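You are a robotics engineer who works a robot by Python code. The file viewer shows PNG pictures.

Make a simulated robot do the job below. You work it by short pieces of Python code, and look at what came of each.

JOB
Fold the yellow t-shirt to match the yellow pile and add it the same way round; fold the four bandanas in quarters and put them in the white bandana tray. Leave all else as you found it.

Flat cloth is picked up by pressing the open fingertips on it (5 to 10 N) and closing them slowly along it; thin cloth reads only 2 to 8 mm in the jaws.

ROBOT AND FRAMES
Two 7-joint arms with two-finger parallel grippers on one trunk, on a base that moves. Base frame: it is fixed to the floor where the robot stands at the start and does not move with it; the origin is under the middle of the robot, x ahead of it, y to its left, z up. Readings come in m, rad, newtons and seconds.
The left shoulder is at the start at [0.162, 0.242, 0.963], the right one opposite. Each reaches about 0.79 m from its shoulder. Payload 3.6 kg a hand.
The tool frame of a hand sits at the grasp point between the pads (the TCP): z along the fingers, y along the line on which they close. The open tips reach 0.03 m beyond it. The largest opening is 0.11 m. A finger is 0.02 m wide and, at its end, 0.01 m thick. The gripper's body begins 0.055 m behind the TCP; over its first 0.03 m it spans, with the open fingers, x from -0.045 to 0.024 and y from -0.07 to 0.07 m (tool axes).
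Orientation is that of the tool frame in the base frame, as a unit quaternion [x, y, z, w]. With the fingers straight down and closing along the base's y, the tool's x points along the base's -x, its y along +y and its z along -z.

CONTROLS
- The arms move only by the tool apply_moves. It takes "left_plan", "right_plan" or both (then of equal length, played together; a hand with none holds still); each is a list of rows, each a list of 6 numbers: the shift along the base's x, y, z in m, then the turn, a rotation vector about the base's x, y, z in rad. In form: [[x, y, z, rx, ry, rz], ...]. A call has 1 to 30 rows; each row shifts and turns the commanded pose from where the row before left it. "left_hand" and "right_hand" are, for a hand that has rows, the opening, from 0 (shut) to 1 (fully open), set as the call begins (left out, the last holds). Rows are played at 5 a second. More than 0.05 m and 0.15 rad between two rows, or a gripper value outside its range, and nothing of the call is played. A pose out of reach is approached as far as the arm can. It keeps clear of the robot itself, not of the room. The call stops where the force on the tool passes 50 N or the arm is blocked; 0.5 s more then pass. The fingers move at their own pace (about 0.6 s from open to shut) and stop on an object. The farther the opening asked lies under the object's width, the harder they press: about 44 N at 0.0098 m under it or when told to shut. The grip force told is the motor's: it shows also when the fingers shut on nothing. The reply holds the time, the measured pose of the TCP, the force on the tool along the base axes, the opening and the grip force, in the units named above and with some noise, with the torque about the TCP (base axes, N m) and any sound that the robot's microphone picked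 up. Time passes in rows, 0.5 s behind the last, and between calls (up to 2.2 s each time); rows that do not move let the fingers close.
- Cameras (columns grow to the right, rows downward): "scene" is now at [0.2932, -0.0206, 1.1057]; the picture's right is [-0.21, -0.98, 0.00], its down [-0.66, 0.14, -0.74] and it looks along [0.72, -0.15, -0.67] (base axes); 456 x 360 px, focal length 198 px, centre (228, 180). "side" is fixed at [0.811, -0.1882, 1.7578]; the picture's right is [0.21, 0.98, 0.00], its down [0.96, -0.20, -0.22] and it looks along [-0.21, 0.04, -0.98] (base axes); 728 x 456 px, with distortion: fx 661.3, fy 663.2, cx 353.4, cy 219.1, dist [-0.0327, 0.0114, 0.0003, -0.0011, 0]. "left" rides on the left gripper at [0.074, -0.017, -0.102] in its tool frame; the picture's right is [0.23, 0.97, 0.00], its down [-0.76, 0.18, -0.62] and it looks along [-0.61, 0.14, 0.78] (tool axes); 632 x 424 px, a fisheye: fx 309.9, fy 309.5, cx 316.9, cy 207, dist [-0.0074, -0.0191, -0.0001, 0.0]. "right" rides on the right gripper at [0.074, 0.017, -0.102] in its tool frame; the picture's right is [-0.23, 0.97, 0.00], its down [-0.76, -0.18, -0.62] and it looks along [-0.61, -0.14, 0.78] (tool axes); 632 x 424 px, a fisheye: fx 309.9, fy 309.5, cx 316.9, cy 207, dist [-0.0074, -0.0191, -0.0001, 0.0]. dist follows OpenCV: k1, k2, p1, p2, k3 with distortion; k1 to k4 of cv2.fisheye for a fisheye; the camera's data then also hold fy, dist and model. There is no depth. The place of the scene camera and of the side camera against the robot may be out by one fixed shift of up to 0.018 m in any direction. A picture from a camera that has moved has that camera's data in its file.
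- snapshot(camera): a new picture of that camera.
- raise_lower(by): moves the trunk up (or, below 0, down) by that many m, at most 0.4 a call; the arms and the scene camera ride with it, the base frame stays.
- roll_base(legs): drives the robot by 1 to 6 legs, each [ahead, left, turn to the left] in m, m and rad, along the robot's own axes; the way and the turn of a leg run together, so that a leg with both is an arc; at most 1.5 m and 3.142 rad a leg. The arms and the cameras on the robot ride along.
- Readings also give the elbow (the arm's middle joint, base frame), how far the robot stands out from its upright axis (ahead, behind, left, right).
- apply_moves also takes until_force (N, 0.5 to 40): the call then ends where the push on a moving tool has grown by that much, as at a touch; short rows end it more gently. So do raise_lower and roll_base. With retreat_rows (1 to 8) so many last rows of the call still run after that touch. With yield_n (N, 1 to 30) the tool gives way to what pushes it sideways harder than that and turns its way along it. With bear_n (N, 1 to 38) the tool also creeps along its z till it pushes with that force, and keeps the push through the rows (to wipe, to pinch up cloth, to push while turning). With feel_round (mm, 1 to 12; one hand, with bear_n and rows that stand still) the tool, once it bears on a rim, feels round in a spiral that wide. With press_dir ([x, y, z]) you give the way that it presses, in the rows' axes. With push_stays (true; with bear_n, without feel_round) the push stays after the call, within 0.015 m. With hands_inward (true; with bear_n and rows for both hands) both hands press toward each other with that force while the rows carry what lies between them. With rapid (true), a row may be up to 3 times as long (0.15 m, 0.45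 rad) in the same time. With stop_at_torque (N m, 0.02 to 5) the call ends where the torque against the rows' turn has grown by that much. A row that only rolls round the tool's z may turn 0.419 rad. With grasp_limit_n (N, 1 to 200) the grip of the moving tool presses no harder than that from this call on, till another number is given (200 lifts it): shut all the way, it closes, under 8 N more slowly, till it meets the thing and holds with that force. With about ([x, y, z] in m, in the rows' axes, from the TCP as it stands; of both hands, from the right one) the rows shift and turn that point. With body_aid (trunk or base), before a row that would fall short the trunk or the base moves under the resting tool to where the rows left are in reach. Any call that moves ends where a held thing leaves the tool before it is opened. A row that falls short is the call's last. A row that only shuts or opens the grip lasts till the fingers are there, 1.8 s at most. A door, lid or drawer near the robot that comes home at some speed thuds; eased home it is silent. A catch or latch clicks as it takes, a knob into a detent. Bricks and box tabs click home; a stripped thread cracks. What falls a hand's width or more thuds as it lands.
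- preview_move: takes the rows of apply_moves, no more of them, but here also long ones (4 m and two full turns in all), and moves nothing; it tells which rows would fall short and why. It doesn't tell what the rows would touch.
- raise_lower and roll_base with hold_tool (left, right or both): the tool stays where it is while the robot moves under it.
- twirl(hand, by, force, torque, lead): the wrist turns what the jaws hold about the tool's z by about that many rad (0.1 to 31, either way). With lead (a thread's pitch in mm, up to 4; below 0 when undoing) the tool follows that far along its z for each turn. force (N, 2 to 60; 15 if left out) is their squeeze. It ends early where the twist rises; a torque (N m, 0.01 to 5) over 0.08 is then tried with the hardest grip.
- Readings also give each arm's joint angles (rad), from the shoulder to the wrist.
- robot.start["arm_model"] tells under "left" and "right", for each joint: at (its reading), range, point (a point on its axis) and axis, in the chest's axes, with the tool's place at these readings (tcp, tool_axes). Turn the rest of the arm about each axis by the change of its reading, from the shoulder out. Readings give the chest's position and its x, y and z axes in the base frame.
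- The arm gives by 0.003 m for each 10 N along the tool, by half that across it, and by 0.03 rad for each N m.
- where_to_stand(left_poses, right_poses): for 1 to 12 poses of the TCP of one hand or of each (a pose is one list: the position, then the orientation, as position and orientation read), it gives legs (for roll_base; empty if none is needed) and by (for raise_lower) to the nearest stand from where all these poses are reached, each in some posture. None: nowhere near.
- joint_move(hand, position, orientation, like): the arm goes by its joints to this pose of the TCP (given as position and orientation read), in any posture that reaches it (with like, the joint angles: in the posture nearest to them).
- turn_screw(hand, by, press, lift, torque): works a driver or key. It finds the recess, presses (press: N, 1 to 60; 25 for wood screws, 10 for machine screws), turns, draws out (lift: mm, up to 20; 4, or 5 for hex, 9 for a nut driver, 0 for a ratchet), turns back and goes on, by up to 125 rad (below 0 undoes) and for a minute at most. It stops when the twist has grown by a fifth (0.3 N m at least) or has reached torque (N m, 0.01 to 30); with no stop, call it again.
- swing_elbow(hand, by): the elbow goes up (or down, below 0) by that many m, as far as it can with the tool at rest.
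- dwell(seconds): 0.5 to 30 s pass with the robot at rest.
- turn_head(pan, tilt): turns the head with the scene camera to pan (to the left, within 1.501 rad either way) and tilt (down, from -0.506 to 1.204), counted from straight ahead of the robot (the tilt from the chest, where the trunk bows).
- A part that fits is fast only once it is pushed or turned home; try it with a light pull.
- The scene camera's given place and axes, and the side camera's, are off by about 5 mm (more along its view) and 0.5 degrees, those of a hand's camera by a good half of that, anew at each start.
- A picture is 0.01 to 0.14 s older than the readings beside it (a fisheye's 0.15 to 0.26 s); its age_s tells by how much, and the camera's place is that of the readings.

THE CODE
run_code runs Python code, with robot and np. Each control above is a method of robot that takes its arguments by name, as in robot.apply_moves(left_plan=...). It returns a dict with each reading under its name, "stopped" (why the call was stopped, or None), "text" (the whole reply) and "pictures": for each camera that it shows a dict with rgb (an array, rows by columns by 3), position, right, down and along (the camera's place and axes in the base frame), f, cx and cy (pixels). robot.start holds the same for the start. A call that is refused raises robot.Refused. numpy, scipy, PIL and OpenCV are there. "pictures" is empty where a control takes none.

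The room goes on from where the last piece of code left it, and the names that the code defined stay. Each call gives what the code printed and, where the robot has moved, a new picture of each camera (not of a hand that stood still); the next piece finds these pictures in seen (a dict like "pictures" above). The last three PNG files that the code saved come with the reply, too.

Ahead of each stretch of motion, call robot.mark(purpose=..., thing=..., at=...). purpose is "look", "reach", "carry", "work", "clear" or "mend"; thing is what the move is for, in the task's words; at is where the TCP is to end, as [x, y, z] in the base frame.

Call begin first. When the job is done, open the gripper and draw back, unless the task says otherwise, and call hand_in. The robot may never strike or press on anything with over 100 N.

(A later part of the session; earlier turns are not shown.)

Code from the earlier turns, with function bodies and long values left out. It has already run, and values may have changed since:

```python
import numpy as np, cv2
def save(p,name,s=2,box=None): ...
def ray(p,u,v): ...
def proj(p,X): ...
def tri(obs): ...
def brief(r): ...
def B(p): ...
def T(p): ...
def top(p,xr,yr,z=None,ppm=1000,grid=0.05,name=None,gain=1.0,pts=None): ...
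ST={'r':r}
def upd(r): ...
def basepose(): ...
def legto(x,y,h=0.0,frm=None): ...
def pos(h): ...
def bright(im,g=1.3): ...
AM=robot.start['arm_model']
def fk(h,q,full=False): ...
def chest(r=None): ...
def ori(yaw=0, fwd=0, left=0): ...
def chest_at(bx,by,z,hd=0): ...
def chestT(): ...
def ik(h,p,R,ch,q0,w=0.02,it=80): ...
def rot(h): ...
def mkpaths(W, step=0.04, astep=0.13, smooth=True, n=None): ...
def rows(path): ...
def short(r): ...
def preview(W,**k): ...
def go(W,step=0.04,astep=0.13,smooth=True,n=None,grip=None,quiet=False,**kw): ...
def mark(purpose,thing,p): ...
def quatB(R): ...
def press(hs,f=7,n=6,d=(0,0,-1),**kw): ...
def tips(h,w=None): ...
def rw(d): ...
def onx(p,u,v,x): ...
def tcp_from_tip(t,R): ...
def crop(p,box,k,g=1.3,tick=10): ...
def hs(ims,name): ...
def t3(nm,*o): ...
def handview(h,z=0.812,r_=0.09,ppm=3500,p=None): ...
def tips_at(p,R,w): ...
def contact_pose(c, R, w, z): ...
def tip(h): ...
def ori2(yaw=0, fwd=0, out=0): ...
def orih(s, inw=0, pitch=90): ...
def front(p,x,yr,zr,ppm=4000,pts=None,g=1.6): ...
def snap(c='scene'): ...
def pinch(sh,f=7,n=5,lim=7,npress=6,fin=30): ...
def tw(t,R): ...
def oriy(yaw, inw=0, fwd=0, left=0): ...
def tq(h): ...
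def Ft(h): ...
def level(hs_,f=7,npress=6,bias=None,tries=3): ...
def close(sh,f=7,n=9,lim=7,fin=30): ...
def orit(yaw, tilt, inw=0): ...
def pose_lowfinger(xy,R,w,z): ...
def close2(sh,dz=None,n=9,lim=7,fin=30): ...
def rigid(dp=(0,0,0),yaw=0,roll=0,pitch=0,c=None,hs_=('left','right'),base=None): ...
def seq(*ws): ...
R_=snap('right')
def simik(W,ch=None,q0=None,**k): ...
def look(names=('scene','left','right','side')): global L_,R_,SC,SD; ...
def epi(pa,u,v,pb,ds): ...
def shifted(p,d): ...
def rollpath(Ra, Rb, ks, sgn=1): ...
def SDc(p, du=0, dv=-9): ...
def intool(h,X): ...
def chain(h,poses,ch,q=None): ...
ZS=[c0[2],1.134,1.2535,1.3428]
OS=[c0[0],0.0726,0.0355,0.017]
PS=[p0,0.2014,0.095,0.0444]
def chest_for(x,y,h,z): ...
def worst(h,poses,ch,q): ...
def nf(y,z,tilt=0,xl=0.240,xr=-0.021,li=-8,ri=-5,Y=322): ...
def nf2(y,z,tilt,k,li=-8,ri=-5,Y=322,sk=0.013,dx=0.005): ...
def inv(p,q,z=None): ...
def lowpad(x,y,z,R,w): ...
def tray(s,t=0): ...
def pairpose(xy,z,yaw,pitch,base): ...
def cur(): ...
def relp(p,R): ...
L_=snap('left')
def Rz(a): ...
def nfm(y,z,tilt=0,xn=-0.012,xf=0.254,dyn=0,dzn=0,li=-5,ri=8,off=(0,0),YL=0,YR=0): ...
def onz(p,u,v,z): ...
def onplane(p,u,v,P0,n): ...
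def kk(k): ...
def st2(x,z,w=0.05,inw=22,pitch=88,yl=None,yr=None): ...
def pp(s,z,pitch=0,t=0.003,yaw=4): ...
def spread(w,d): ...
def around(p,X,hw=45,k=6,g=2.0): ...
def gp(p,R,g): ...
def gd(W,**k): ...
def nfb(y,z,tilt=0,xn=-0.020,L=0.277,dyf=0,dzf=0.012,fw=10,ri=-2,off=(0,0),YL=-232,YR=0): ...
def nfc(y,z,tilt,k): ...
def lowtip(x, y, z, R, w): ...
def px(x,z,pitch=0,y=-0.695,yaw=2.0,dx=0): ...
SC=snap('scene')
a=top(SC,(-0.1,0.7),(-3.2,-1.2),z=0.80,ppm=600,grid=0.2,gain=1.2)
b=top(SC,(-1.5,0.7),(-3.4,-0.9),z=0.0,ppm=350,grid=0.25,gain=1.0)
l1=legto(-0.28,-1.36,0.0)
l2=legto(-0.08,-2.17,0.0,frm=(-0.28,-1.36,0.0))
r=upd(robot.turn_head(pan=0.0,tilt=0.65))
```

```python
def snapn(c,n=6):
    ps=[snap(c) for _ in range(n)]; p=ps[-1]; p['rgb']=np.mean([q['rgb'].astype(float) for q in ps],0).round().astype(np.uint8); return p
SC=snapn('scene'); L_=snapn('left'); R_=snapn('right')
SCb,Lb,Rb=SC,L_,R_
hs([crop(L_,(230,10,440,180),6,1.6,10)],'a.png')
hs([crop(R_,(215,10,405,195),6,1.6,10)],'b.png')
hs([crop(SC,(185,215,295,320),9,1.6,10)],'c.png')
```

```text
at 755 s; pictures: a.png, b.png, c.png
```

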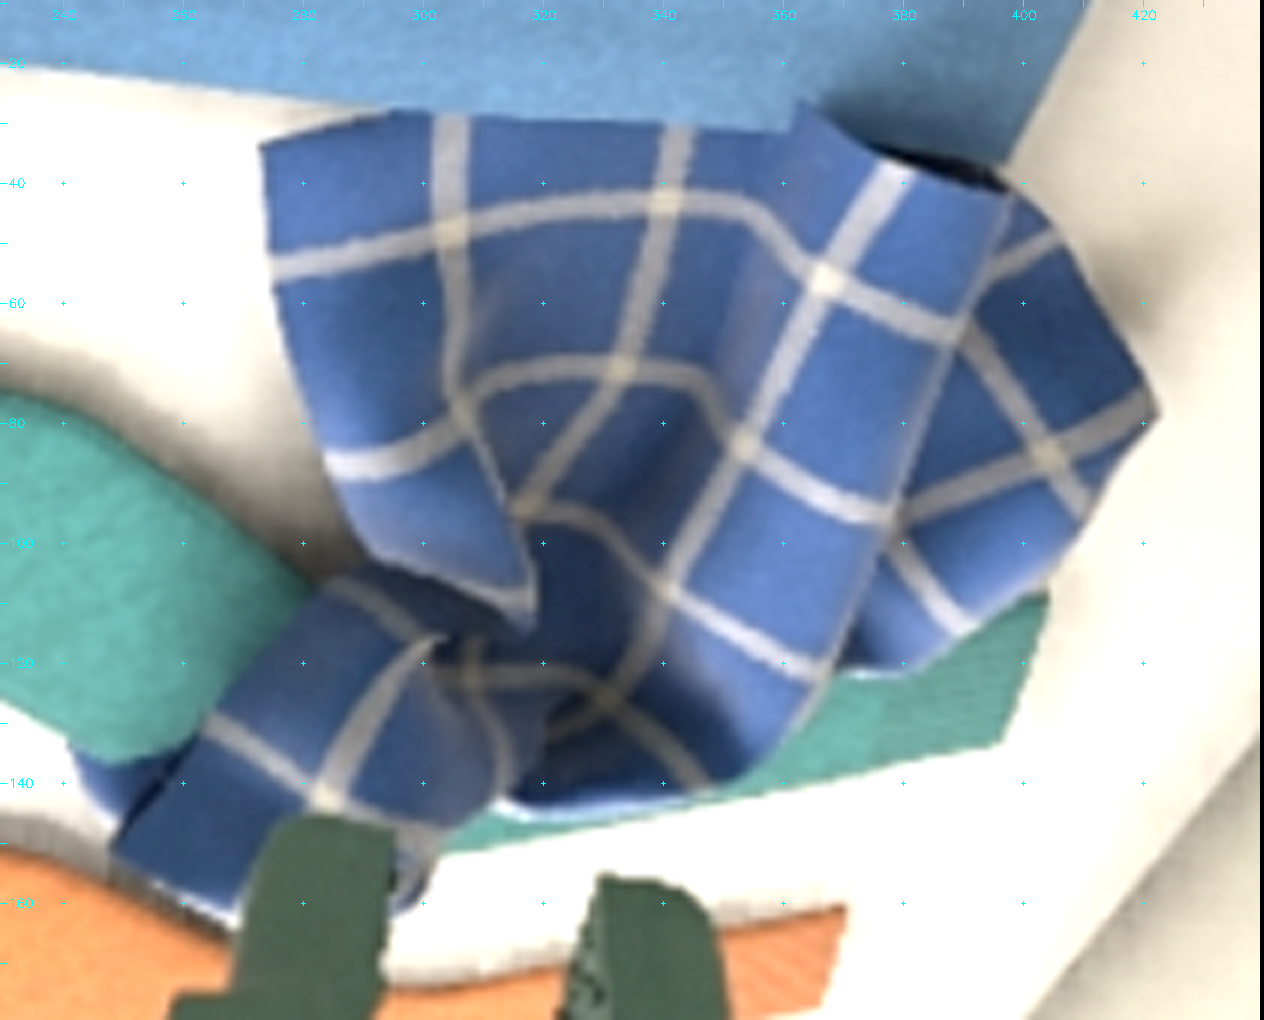

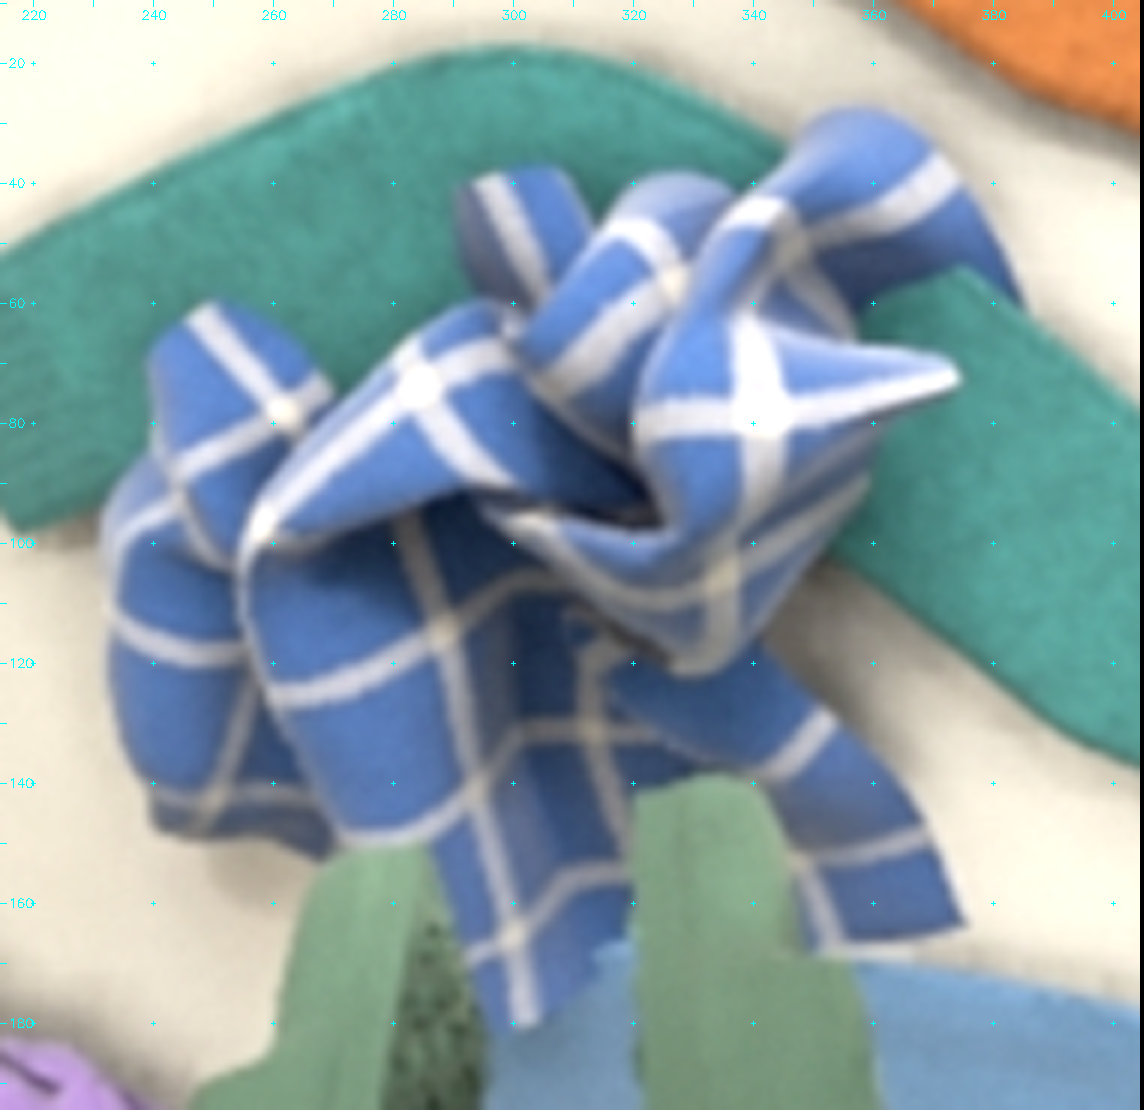

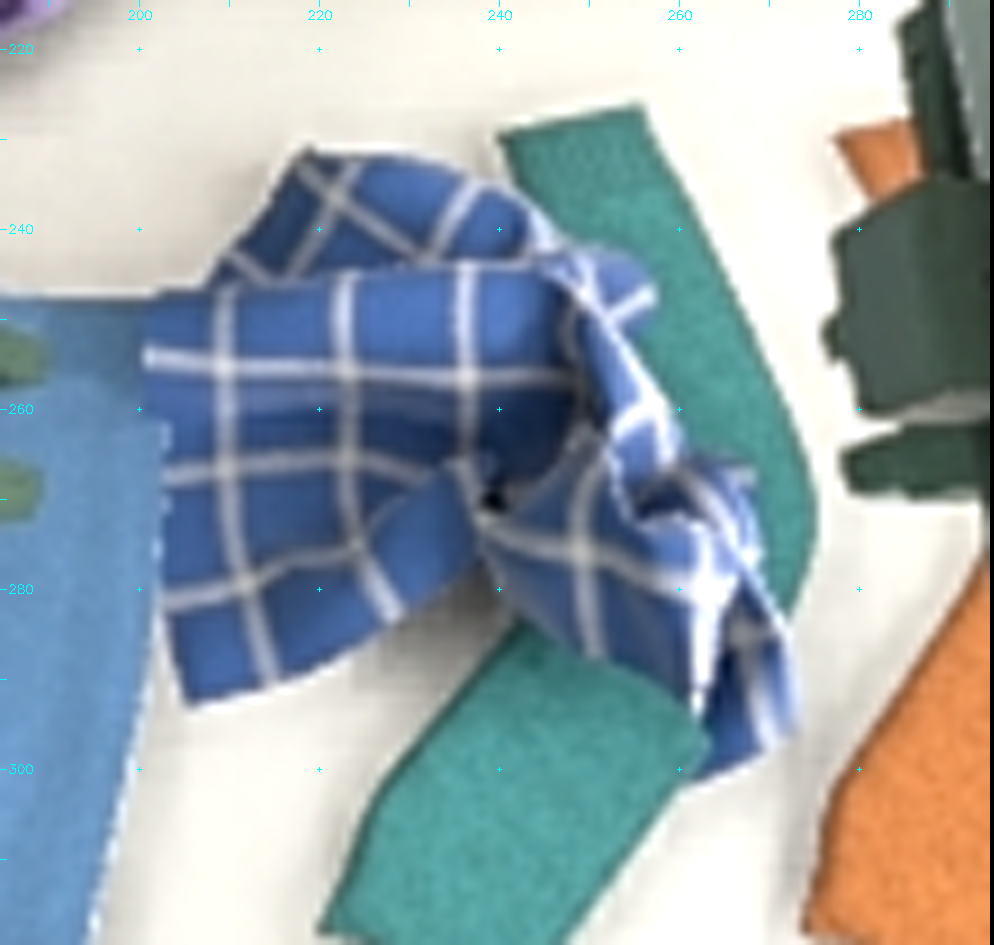

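```python
K=t3('corner',(L_,273,34),(R_,375.5,164),(SC,205.3,293))
t3('corner LR',(L_,273,34),(R_,375.5,164))
t3('edge line1',(L_,275,54.5),(R_,369,150),(SC,214.5,290.3))
t3('edge line2',(L_,284,86),(R_,353,129),(SC,229,282.5))
t3('x11',(L_,305,48.5),(R_,347.5,153.5),(SC,211.5,279))
t3('x12',(L_,306.5,78),(SC,224.3,275.5))
t3('x31',(L_,367,56.5),(R_,300,166.5),(SC,209.3,255.5))
t3('x32',(L_,353.5,83.5),(R_,293.5,141.5),(SC,223,256))
t3('x33',(L_,341,108),(R_,288,115),(SC,236.5,256.3))
t3('spike',(L_,303,116),(R_,374.5,72),(SC,262,294))
t3('spike x',(L_,284,142),(R_,341.5,78),(SC,263,280))
t3('spike x b',(R_,341.5,78),(SC,263,280))
t3('spike b',(R_,374.5,72),(SC,262,294))
t3('sock cuff1',(L_,404,108),(R_,217,97),(SC,239.7,229.5))
t3('sock cuff2',(L_,396.5,133.5),(R_,196,63),(SC,256,226))
t3('far',(L_,423,78),(SC,219,231))
hs([top(SC,(0.2,0.65),(-2.45,-1.95),z=0.805,ppm=1400,gain=1.5)],'a.png')
hs([top(L_,(0.25,0.6),(-2.35,-1.98),z=0.805,ppm=1800,gain=1.5),top(R_,(0.25,0.6),(-2.35,-1.98),z=0.805,ppm=1800,gain=1.5)],'b.png')
```

```text
corner [ 0.3438 -2.0731  0.8026] [0.0005, 0.0018, 0.0014]
corner LR [ 0.3433 -2.0735  0.8022] [0.0011, 0.0011]
edge line1 [ 0.35   -2.0964  0.8044] [0.0003, 0.0015, 0.0012]
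edge line2 [ 0.3649 -2.1325  0.8128] [0.0008, 0.0023, 0.0026]
x11 [ 0.3786 -2.0869  0.8047] [0.0005, 0.0019, 0.0017]
x12 [ 0.387  -2.1207  0.8115] [0.0003, 0.0003]
x31 [ 0.4365 -2.0766  0.8258] [0.0002, 0.0004, 0.0006]
x32 [ 0.4369 -2.1158  0.8235] [0.0002, 0.0003, 0.0004]
x33 [ 0.4354 -2.1544  0.8232] [0.0003, 0.0011, 0.0014]
spike [ 0.3624 -2.2011  0.7964] [0.0421, 0.026, 0.0239]
spike x [ 0.3676 -2.2109  0.8297] [0.0093, 0.009, 0.0102]
spike x b [ 0.3529 -2.2168  0.8552] [0.0012, 0.0012]
spike b [ 0.3288 -2.2137  0.8347] [0.0016, 0.0016]
sock cuff1 [ 0.549  -2.1698  0.8015] [0.0016, 0.0004, 0.0013]
sock cuff2 [ 0.564  -2.2254  0.8017] [0.0003, 0.0013, 0.0015]
far [ 0.53   -2.1002  0.8178] [0.0005, 0.0005]
at 755 s; pictures: a.png, b.png
```

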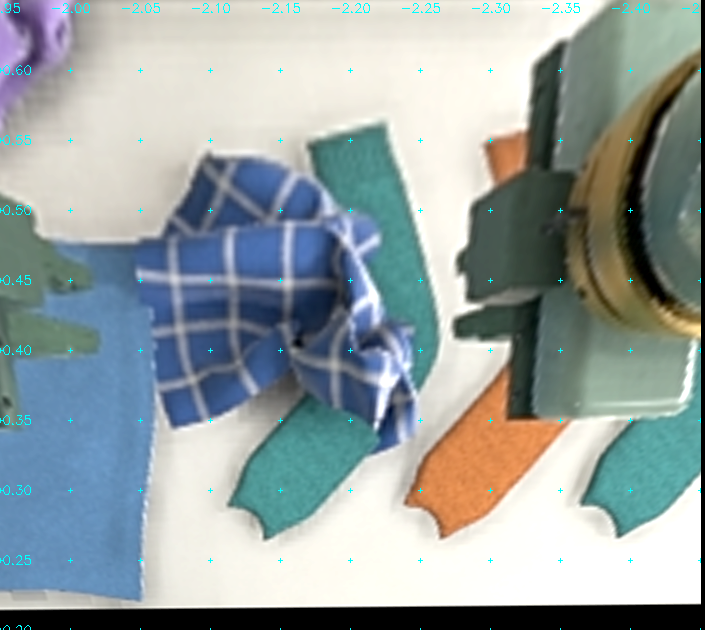

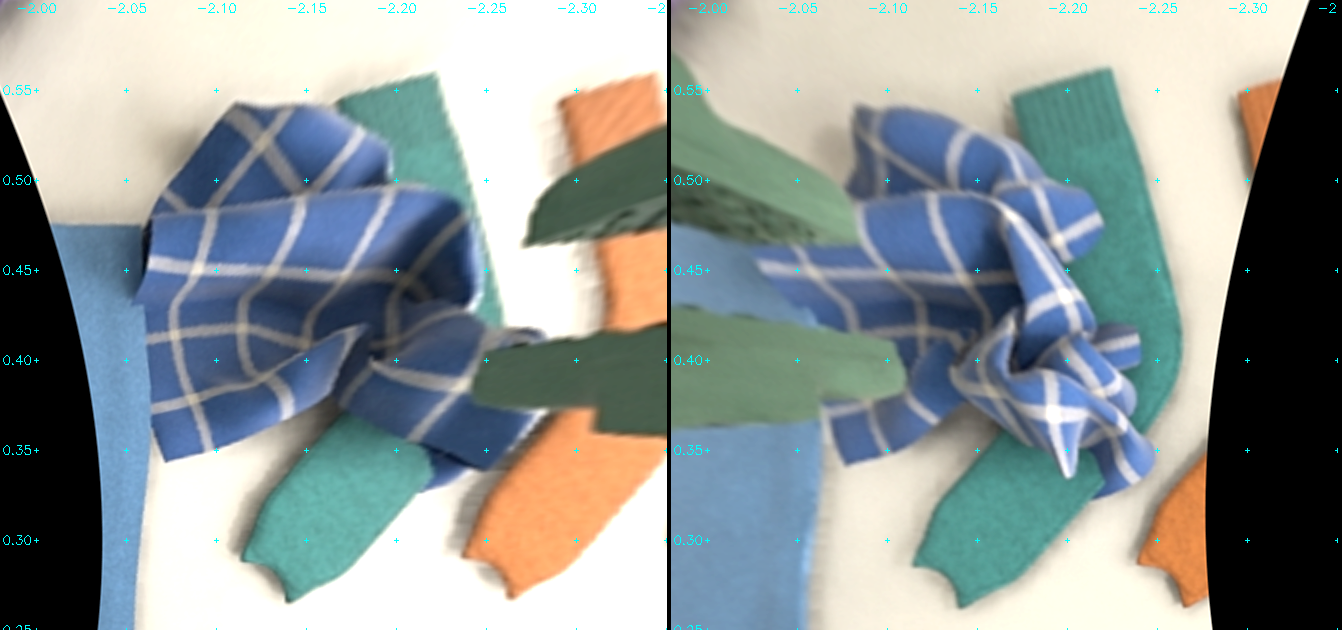

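```python
for uv in [(287,94),(291,101),(302,105),(316,110),(317,94),(312,85),(285,107),(264,130)]:
    print(uv); print(epi(L_,*uv,SC,np.arange(0.27,0.36,0.01)))
```

```text
(287, 94)
[[  0.35   -2.098   0.864 214.    279.   ]
 [  0.353  -2.104   0.857 217.    280.   ]
 [  0.356  -2.11    0.85  220.    280.   ]
 [  0.359  -2.117   0.843 222.    280.   ]
 [  0.361  -2.123   0.835 225.    281.   ]
 [  0.364  -2.129   0.828 227.    281.   ]
 [  0.367  -2.136   0.821 230.    281.   ]
 [  0.37   -2.142   0.814 232.    281.   ]
 [  0.373  -2.148   0.807 235.    282.   ]]
(291, 101)
[[  0.354  -2.102   0.869 216.    277.   ]
 [  0.357  -2.108   0.862 219.    277.   ]
 [  0.359  -2.115   0.855 221.    278.   ]
 [  0.362  -2.121   0.848 224.    278.   ]
 [  0.365  -2.128   0.841 227.    278.   ]
 [  0.368  -2.134   0.834 229.    278.   ]
 [  0.371  -2.141   0.827 232.    278.   ]
 [  0.374  -2.147   0.82  234.    279.   ]
 [  0.377  -2.153   0.813 236.    279.   ]]
(302, 105)
[[  0.363  -2.102   0.874 216.    272.   ]
 [  0.366  -2.109   0.867 219.    273.   ]
 [  0.369  -2.115   0.86  222.    273.   ]
 [  0.372  -2.122   0.853 224.    273.   ]
 [  0.376  -2.128   0.846 227.    273.   ]
 [  0.379  -2.135   0.839 230.    273.   ]
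 [  0.382  -2.141   0.832 232.    273.   ]
 [  0.385  -2.148   0.826 234.    273.   ]
 [  0.389  -2.154   0.819 237.    274.   ]]
(316, 110)
[[  0.374  -2.103   0.88  216.    267.   ]
 [  0.378  -2.109   0.873 219.    267.   ]
 [  0.381  -2.116   0.866 222.    267.   ]
 [  0.385  -2.122   0.86  225.    267.   ]
 [  0.389  -2.129   0.853 227.    267.   ]
 [  0.392  -2.135   0.847 230.    267.   ]
 [  0.396  -2.142   0.84  232.    267.   ]
 [  0.4    -2.148   0.833 234.    267.   ]
 [  0.403  -2.155   0.827 237.    267.   ]]
(317, 94)
[[  0.374  -2.092   0.87  212.    268.   ]
 [  0.378  -2.098   0.863 215.    268.   ]
 [  0.382  -2.104   0.856 218.    268.   ]
 [  0.386  -2.11    0.849 220.    269.   ]
 [  0.389  -2.117   0.842 223.    269.   ]
 [  0.393  -2.123   0.835 225.    269.   ]
 [  0.397  -2.129   0.828 227.    269.   ]
 [  0.4    -2.135   0.821 230.    269.   ]
 [  0.404  -2.141   0.814 232.    269.   ]]
(312, 85)
[[  0.37   -2.087   0.864 210.    271.   ]
 [  0.374  -2.093   0.857 213.    271.   ]
 [  0.377  -2.099   0.85  216.    272.   ]
 [  0.381  -2.105   0.842 218.    272.   ]
 [  0.384  -2.111   0.835 220.    272.   ]
 [  0.388  -2.117   0.828 223.    272.   ]
 [  0.392  -2.123   0.821 225.    272.   ]
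 [  0.395  -2.129   0.814 227.    272.   ]
 [  0.399  -2.135   0.806 229.    272.   ]]
(285, 107)
[[  0.349  -2.106   0.872 218.    279.   ]
 [  0.351  -2.113   0.865 221.    279.   ]
 [  0.354  -2.12    0.858 223.    279.   ]
 [  0.357  -2.126   0.851 226.    279.   ]
 [  0.36   -2.133   0.844 229.    280.   ]
 [  0.362  -2.14    0.837 231.    280.   ]
 [  0.365  -2.146   0.83  234.    280.   ]
 [  0.368  -2.153   0.823 236.    281.   ]
 [  0.371  -2.16    0.816 239.    281.   ]]
(264, 130)
[[  0.331  -2.123   0.883 224.    284.   ]
 [  0.333  -2.13    0.876 228.    285.   ]
 [  0.335  -2.138   0.869 231.    285.   ]
 [  0.337  -2.145   0.863 234.    285.   ]
 [  0.339  -2.152   0.856 237.    286.   ]
 [  0.341  -2.16    0.85  240.    286.   ]
 [  0.343  -2.167   0.843 243.    287.   ]
 [  0.345  -2.174   0.837 245.    287.   ]
 [  0.347  -2.181   0.83  248.    288.   ]]
at 755 s; pictures: none, as the robot has not moved
```

```python
Rg=orit(108,-46); print(Rg.round(3))
pre=lowtip(0.337,-2.140,0.833,Rg,0.03)
mid=(0.5*(pos('right')+pre[0])+np.array([-0.015,-0.01,0.0]),orit(100,-36))
Rl=orit(-90,30,25)
W={'right':[mid,pre],'left':[tw((0.33,-2.0,0.96),rot('left')),tw((0.34,-1.965,0.93),orit(-90,25,15))]}
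print(tips_at(pre[0],Rg,0.03).round(3))
simik(W); preview(W)
print(ST['r']['right_joint angles'],ST['r']['left_joint angles'])
print([(j['range']) for j in AM['right']['joints']] if 'joints' in AM['right'] else AM['right'])
```

```text
[[ 0.309 -0.661  0.684]
 [-0.951 -0.215  0.222]
 [ 0.    -0.719 -0.695]]
[[ 0.334 -2.13   0.833]
 [ 0.34  -2.15   0.833]
 [ 0.327 -2.133  0.826]
 [ 0.333 -2.152  0.826]
 [ 0.354 -2.124  0.855]
 [ 0.36  -2.143  0.855]
 [ 0.36  -2.122  0.862]
 [ 0.367 -2.141  0.862]]
right worst 0.0001 min [ 1.    0.39 -1.63  2.16  0.65 -2.39  0.45] max [ 1.28  0.62 -1.13  2.46  1.87 -1.88  0.79] low elbow [ 0.23 -2.47  0.99]
left worst 0.0001 min [ 0.84  0.76 -0.97  2.45  1.46 -1.92  0.13] max [ 1.08  0.98 -0.86  2.46  1.66 -1.76  0.47] low elbow [ 0.14 -1.65  1.05]
rows 5 every row is in reach
[1.281, 0.621, -1.129, 2.426, 1.869, -2.272, 0.756] [1.084, 0.757, -0.976, 2.452, 1.66, -1.92, 0.469]
{'at': [2.44049, 0.94771, -1.3275, 2.19388, -1.88967, 2.40541, -2.68257], 'range': [[-1.15192, 2.96706], [-0.40143, 2.56563], [-2.56563, 2.56563], [0.03491, 2.51327], [-2.86234, 2.86234], [-2.86234, 2.86234], [-3.00197, 3.00197]], 'point': [[0.0192, -0.1736, 0.0001], [0.0192, -0.2417, 0.0001], [0.0544, -0.3177, 0.0418], [0.146, -0.4785, 0.1614], [0.1644, -0.4021, 0.2175], [0.1729, -0.2192, 0.2871], [0.1953, -0.2191, 0.2368]], 'axis': [[0.0, -1.0, 0.0], [0.7646, 0.0, -0.6445], [0.3761, -0.8121, 0.4461], [-0.8682, -0.1405, 0.476], [0.0435, 0.9338, 0.3551], [-0.1492, 0.7757, -0.6132], [0.4073, 0.0012, -0.9133]], 'slides': [False, False, False, False, False, False, False], 'tcp': [0.2503, -0.219, 0.1136], 'tool_axes': [[-0.9133, -0.0031, -0.4073], [-0.0033, 1.0, -0.0002], [0.4073, 0.0012, -0.9133]]}
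at 755 s; pictures: scene, side
```

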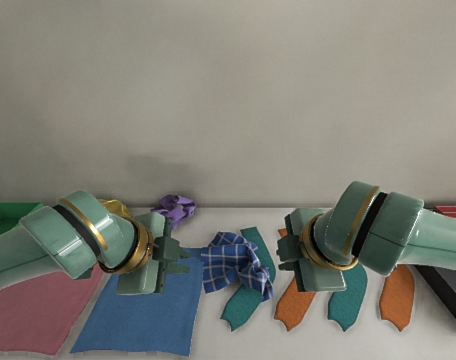

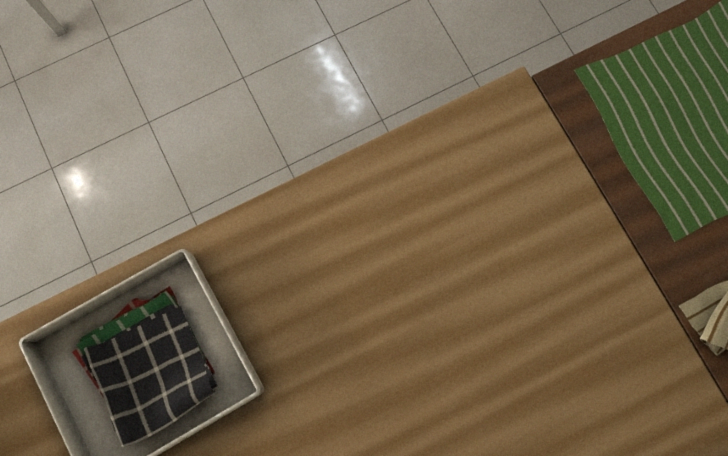

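```python
W={'right':[mid,pre],'left':[(pos('left')+np.array([0,0.025,0]),rot('left')),(pos('left')+np.array([0,0.05,0]),rot('left'))]}
mark('reach','blue bandana',pre[0])
r=go(W,step=0.03,grip={'right':0.03,'left':0.04})
SC=snapn('scene'); L_=snapn('left'); R_=snapn('right')
hs([crop(R_,(170,0,430,200),5,1.5,10)],'a.png')
hs([crop(L_,(200,20,400,190),6,1.5,10)],'b.png')
```

```text
t=757.0 stop=None
  L p=[ 0.3152 -1.9828  1.0005] z=[ 0.34 -0.36 -0.87] y=[0.94 0.05 0.35] F=[0.4 0.6 0.2] w=0.0403 g=0.0
  R p=[ 0.3256 -2.1425  0.8646] z=[ 0.69  0.22 -0.69] y=[-0.66 -0.22 -0.72] F=[-0.9 -0.1 -0.2] w=0.0302 g=0.1
left joints allow a turn about the tool's z of: [3.316, -2.618]
right joints allow a turn about the tool's z of: [3.316, -4.538]
at 757 s; pictures: scene, right, left, side, a.png, b.png
```

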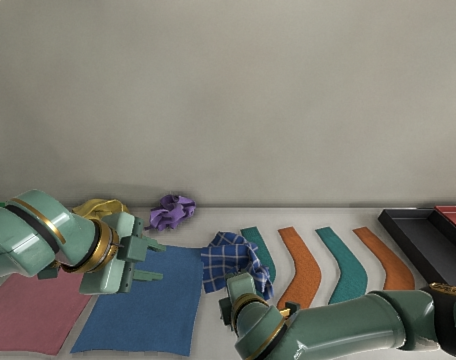

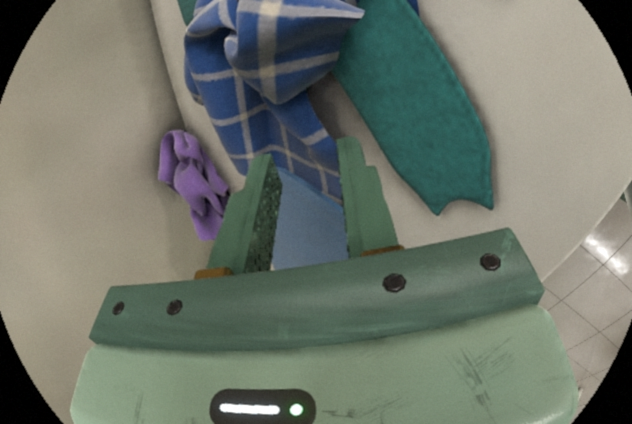

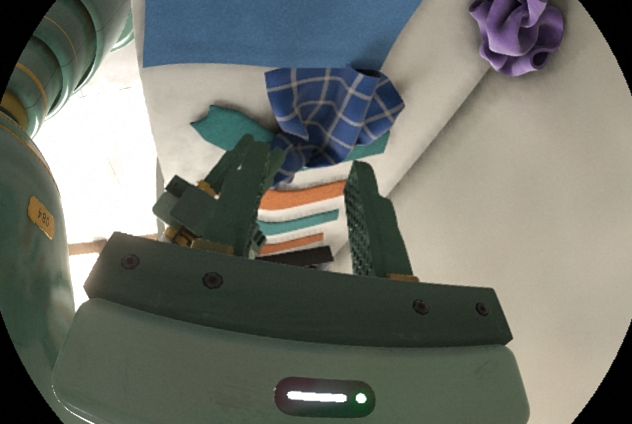

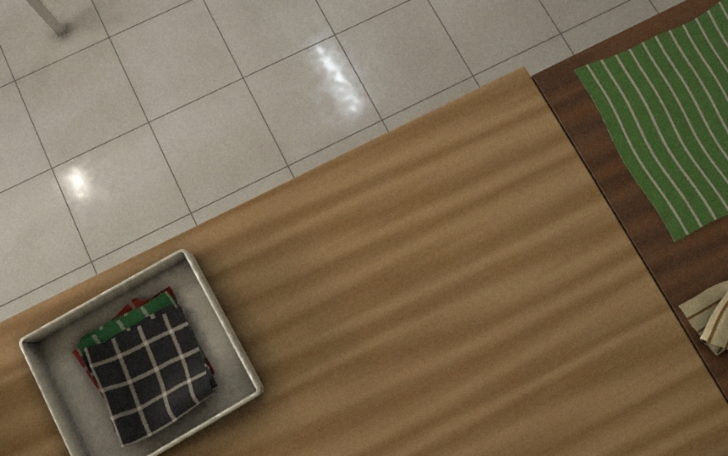

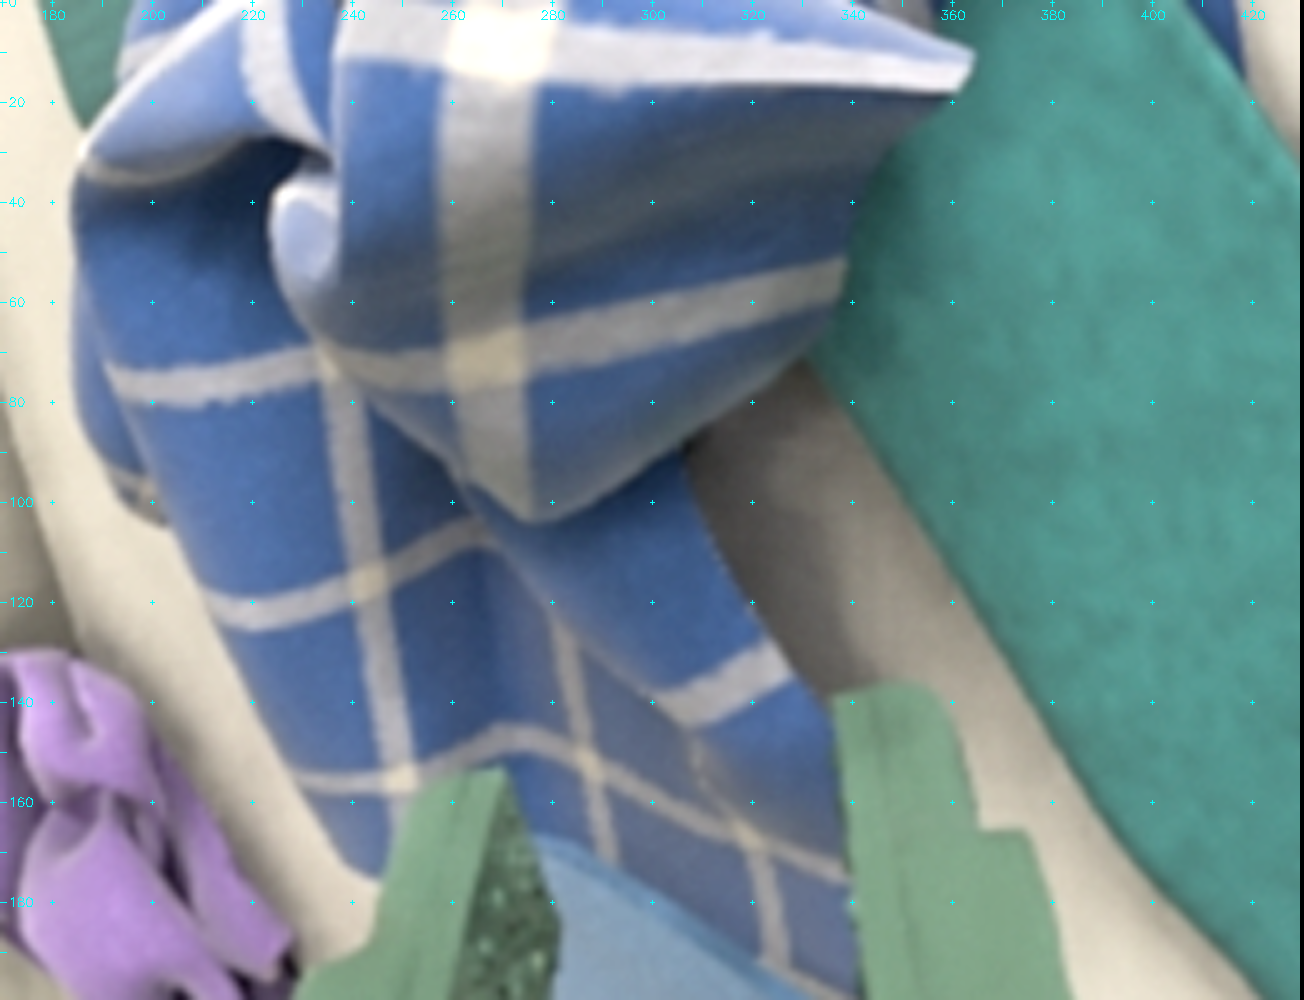

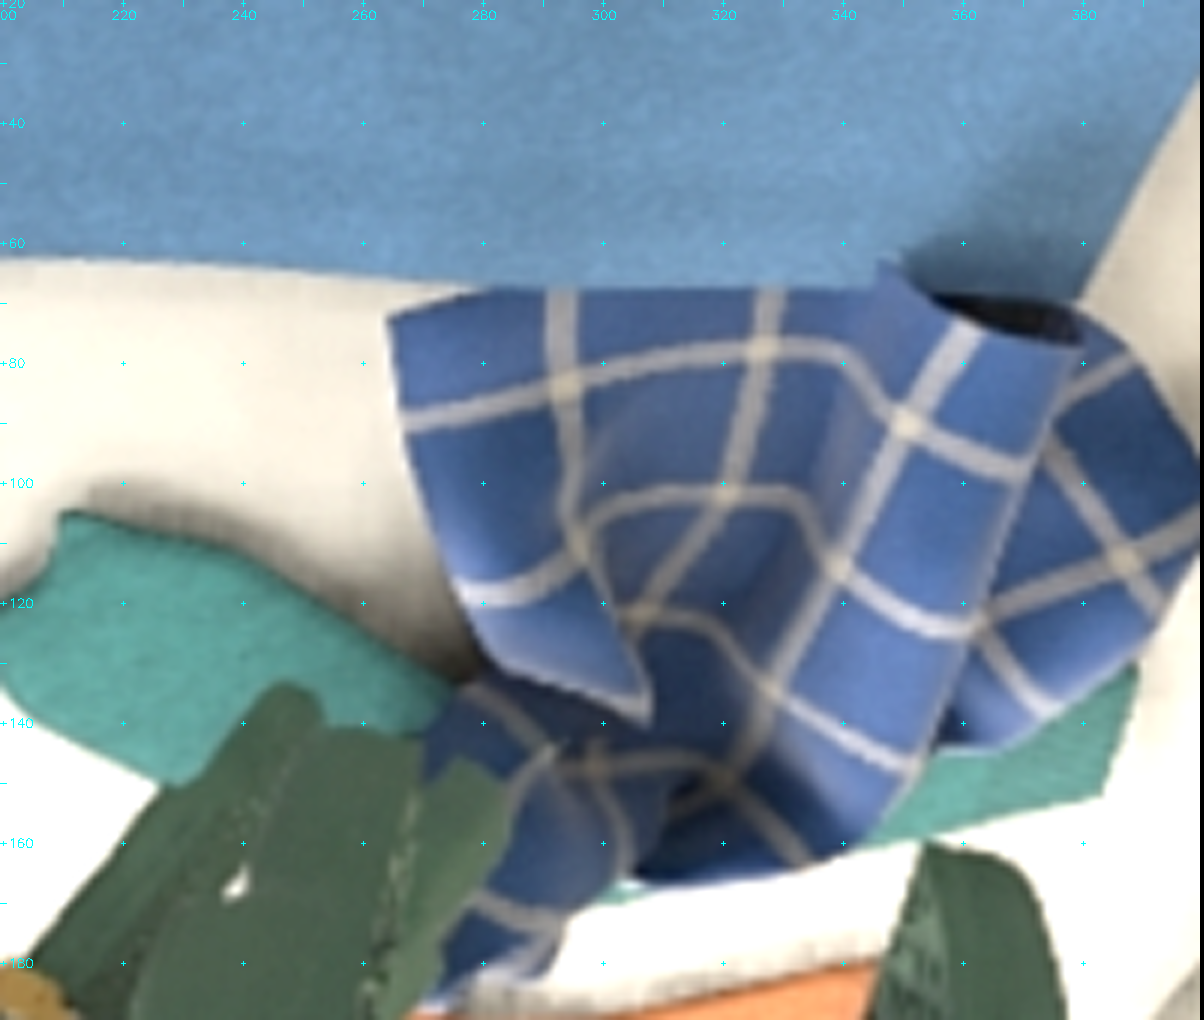

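```python
t3('line2 RR',(Rb,353,129),(R_,325,131))
t3('line2 RL',(L_,275,118),(R_,325,131))
t3('line2 all',(L_,275,118),(R_,325,131),(Lb,284,86),(Rb,353,129),(SCb,229,282.5))
t3('x11',(L_,293.5,83.5),(R_,319,166),(Rb,347.5,153.5))
t3('x11 RR',(R_,319,166),(Rb,347.5,153.5))
t3('x12',(L_,296,110),(R_,307,143),(Rb,342,138))
t3('x21',(L_,326.5,77),(R_,287,152))
t3('line4',(L_,278,134),(R_,336,55))
t3('line4 b',(Lb,285,107),(R_,336,55))
t3('pt',(R_,276,103),(Rb,332,121))
print(epi(L_,281,128,R_,np.arange(0.34,0.42,0.005)))
for uv in [(331,72),(345,92),(360,116),(380,147)]: print(onz(R_,*uv,0.803))
print(proj(R_,B(tips('right'))).round(0))
print(proj(L_,B(tips('right'))).round(0))
```

```text
line2 RR [ 0.3605 -2.1346  0.8175] [0.0012, 0.0012]
line2 RL [ 0.3628 -2.1297  0.8139] [0.0008, 0.0008]
line2 all [ 0.3639 -2.1315  0.8134] [0.002, 0.002, 0.0007, 0.0018, 0.0036]
x11 [ 0.3775 -2.0857  0.8036] [0.0005, 0.0013, 0.0012]
x11 RR [ 0.3752 -2.0898  0.8075] [0.0008, 0.0008]
x12 [ 0.3801 -2.1148  0.814 ] [0.0041, 0.0031, 0.0041]
x21 [ 0.414  -2.0752  0.8031] [0.001, 0.001]
line4 [ 0.3733 -2.1716  0.7997] [0.0027, 0.0027]
line4 b [ 0.3734 -2.1721  0.8004] [0.0033, 0.0033]
pt [ 0.3747 -2.1576  0.8387] [0.0016, 0.0016]
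[[  0.363  -2.12    0.838 296.    164.   ]
 [  0.364  -2.124   0.835 299.    155.   ]
 [  0.365  -2.127   0.832 301.    147.   ]
 [  0.366  -2.131   0.829 304.    138.   ]
 [  0.368  -2.134   0.825 306.    130.   ]
 [  0.369  -2.138   0.822 308.    121.   ]
 [  0.37   -2.141   0.819 311.    113.   ]
 [  0.372  -2.145   0.816 313.    105.   ]
 [  0.373  -2.149   0.812 316.     97.   ]
 [  0.374  -2.152   0.809 318.     88.   ]
 [  0.376  -2.156   0.806 320.     80.   ]
 [  0.377  -2.159   0.803 323.     72.   ]
 [  0.378  -2.163   0.799 325.     65.   ]
 [  0.379  -2.166   0.796 327.     57.   ]
 [  0.381  -2.17    0.793 330.     50.   ]
 [  0.382  -2.174   0.79  332.     42.   ]]
[ 0.3702 -2.1621  0.803 ]
[ 0.3595 -2.1534  0.803 ]
[ 0.3478 -2.1429  0.803 ]
[ 0.332  -2.1299  0.803 ]
[[343. 173.]
 [335. 138.]
 [363. 169.]
 [356. 134.]
 [285. 184.]
 [274. 151.]
 [267. 188.]
 [255. 156.]]
[[253. 132.]
 [256. 142.]
 [246. 128.]
 [250. 139.]
 [275. 142.]
 [278. 152.]
 [283. 145.]
 [285. 156.]]
at 757 s; pictures: none, as the robot has not moved
```

```python
wg=0.036
p1=lowtip(0.356,-2.135,0.818,Rg,wg); p2=lowtip(0.3595,-2.1355,0.812,Rg,wg)
mark('reach','blue bandana',p2[0])
r=go({'right':[p1,p2]},step=0.012,grip={'right':wg},quiet=True)
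r=upd(robot.apply_moves(right_plan=[rw((0,0,-0.002))]*4,until_force=2.5)); short(r)
print(tips('right').round(4))
R_=snapn('right'); L_=snapn('left')
hs([crop(R_,(200,40,430,230),4,1.5,10),crop(L_,(230,50,350,170),6,1.5,10)],'a.png')
```

```text
t=759.3 stop=stopped in row 3 (right hand): the force on the tool changed by as much as was asked; the commanded pose now lies on the row's line, as far along as the tool got
  L p=[ 0.3154 -1.9827  1.001 ] z=[ 0.34 -0.36 -0.87] y=[0.94 0.05 0.35] F=[0.3 0.7 0. ] w=0.0403 g=0.1
  R p=[ 0.3519 -2.1391  0.8436] z=[ 0.68  0.22 -0.7 ] y=[-0.66 -0.22 -0.72] F=[-1.1 -0.4  1.8] w=0.036 g=0.1
right joints allow a turn about the tool's z of: [3.316, -4.363]
stopped in row 3 (right hand): the force on the tool changed by as much as was asked; the commanded pose now lies on the row's line, as far along as the tool got
[[ 0.3572 -2.1268  0.8098]
 [ 0.3634 -2.1458  0.8098]
 [ 0.3506 -2.129   0.8026]
 [ 0.3568 -2.148   0.8026]
 [ 0.3812 -2.119   0.8355]
 [ 0.3873 -2.138   0.8355]
 [ 0.3878 -2.1169  0.8427]
 [ 0.394  -2.1359  0.8427]]
at 759 s; pictures: scene, right, side, a.png
```

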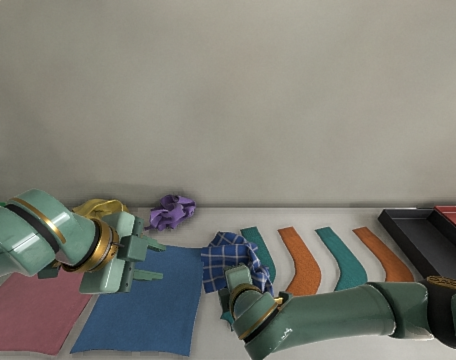

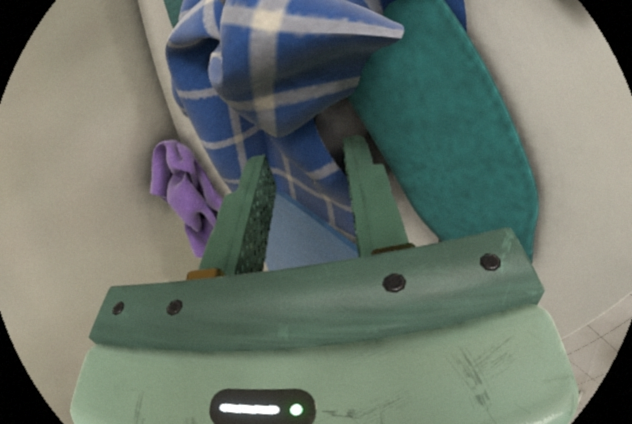

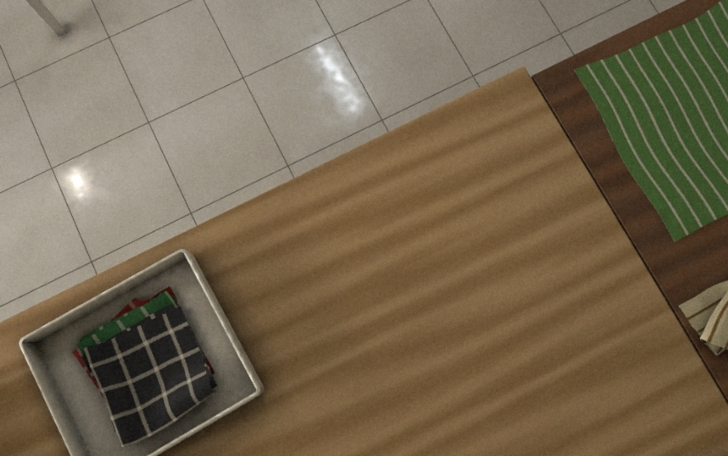

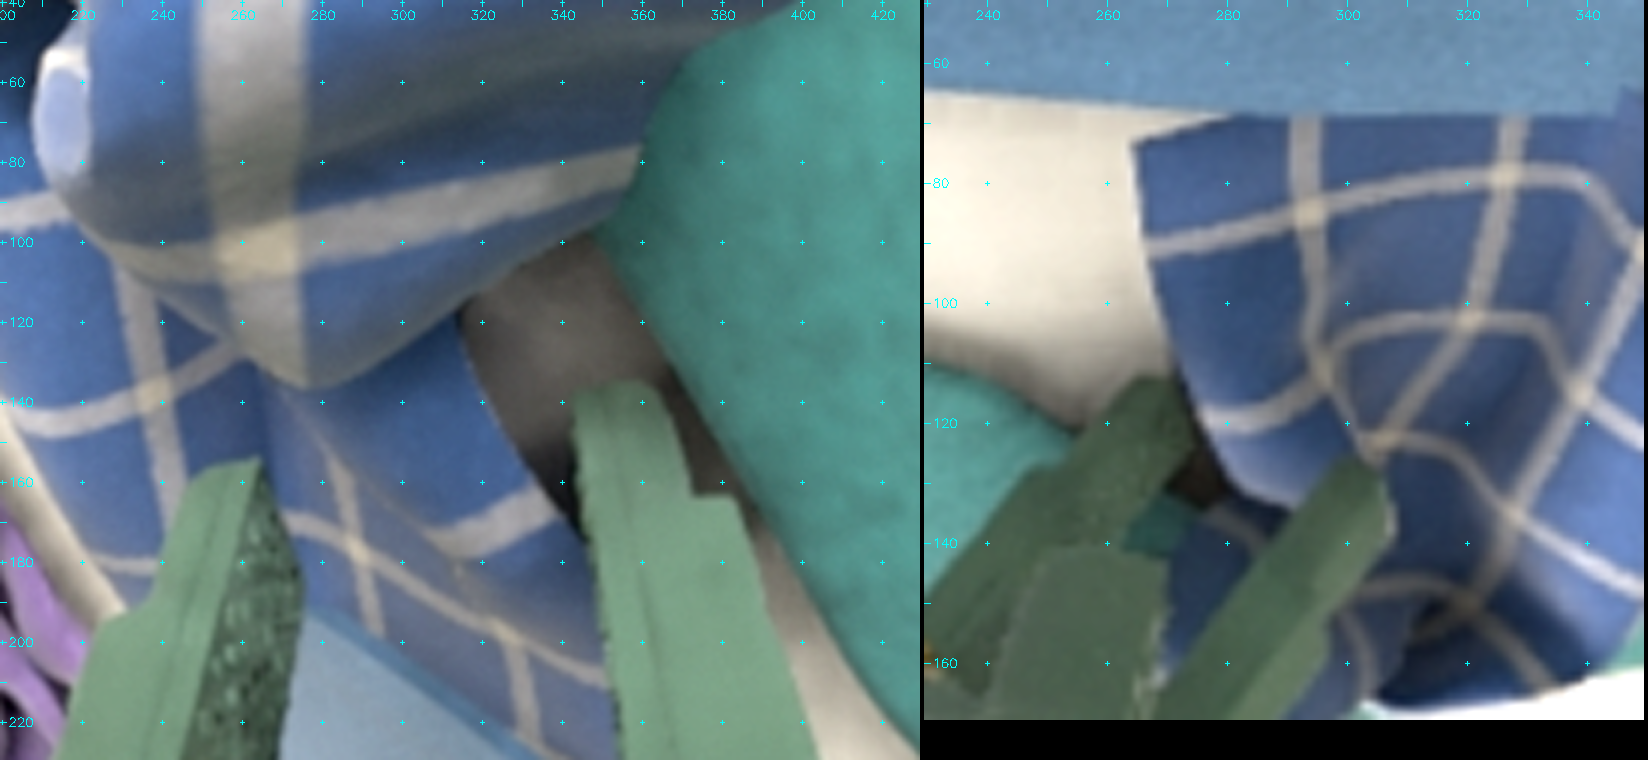

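```python
W={'right':[lowtip(0.366,-2.1400,0.8103,Rg,wg),lowtip(0.374,-2.1415,0.8104,Rg,wg),lowtip(0.383,-2.139,0.8112,Rg,wg)]}
mark('reach','blue bandana',W['right'][-1][0])
r=go(W,step=0.005)
R_=snapn('right'); L_=snapn('left')
hs([crop(R_,(200,40,430,230),4,1.5,10),crop(L_,(230,50,350,170),6,1.5,10)],'a.png')
```

```text
t=760.7 stop=None
  L p=[ 0.3155 -1.9827  1.001 ] z=[ 0.34 -0.36 -0.87] y=[0.94 0.05 0.35] F=[0.3 0.7 0. ] w=0.0403 g=0.0
  R p=[ 0.3743 -2.1418  0.8457] z=[ 0.68  0.23 -0.69] y=[-0.66 -0.21 -0.72] F=[-0.7 -0.  -0.3] w=0.0362 g=0.0
right joints allow a turn about the tool's z of: [3.316, -4.189]
at 761 s; pictures: scene, right, side, a.png
```

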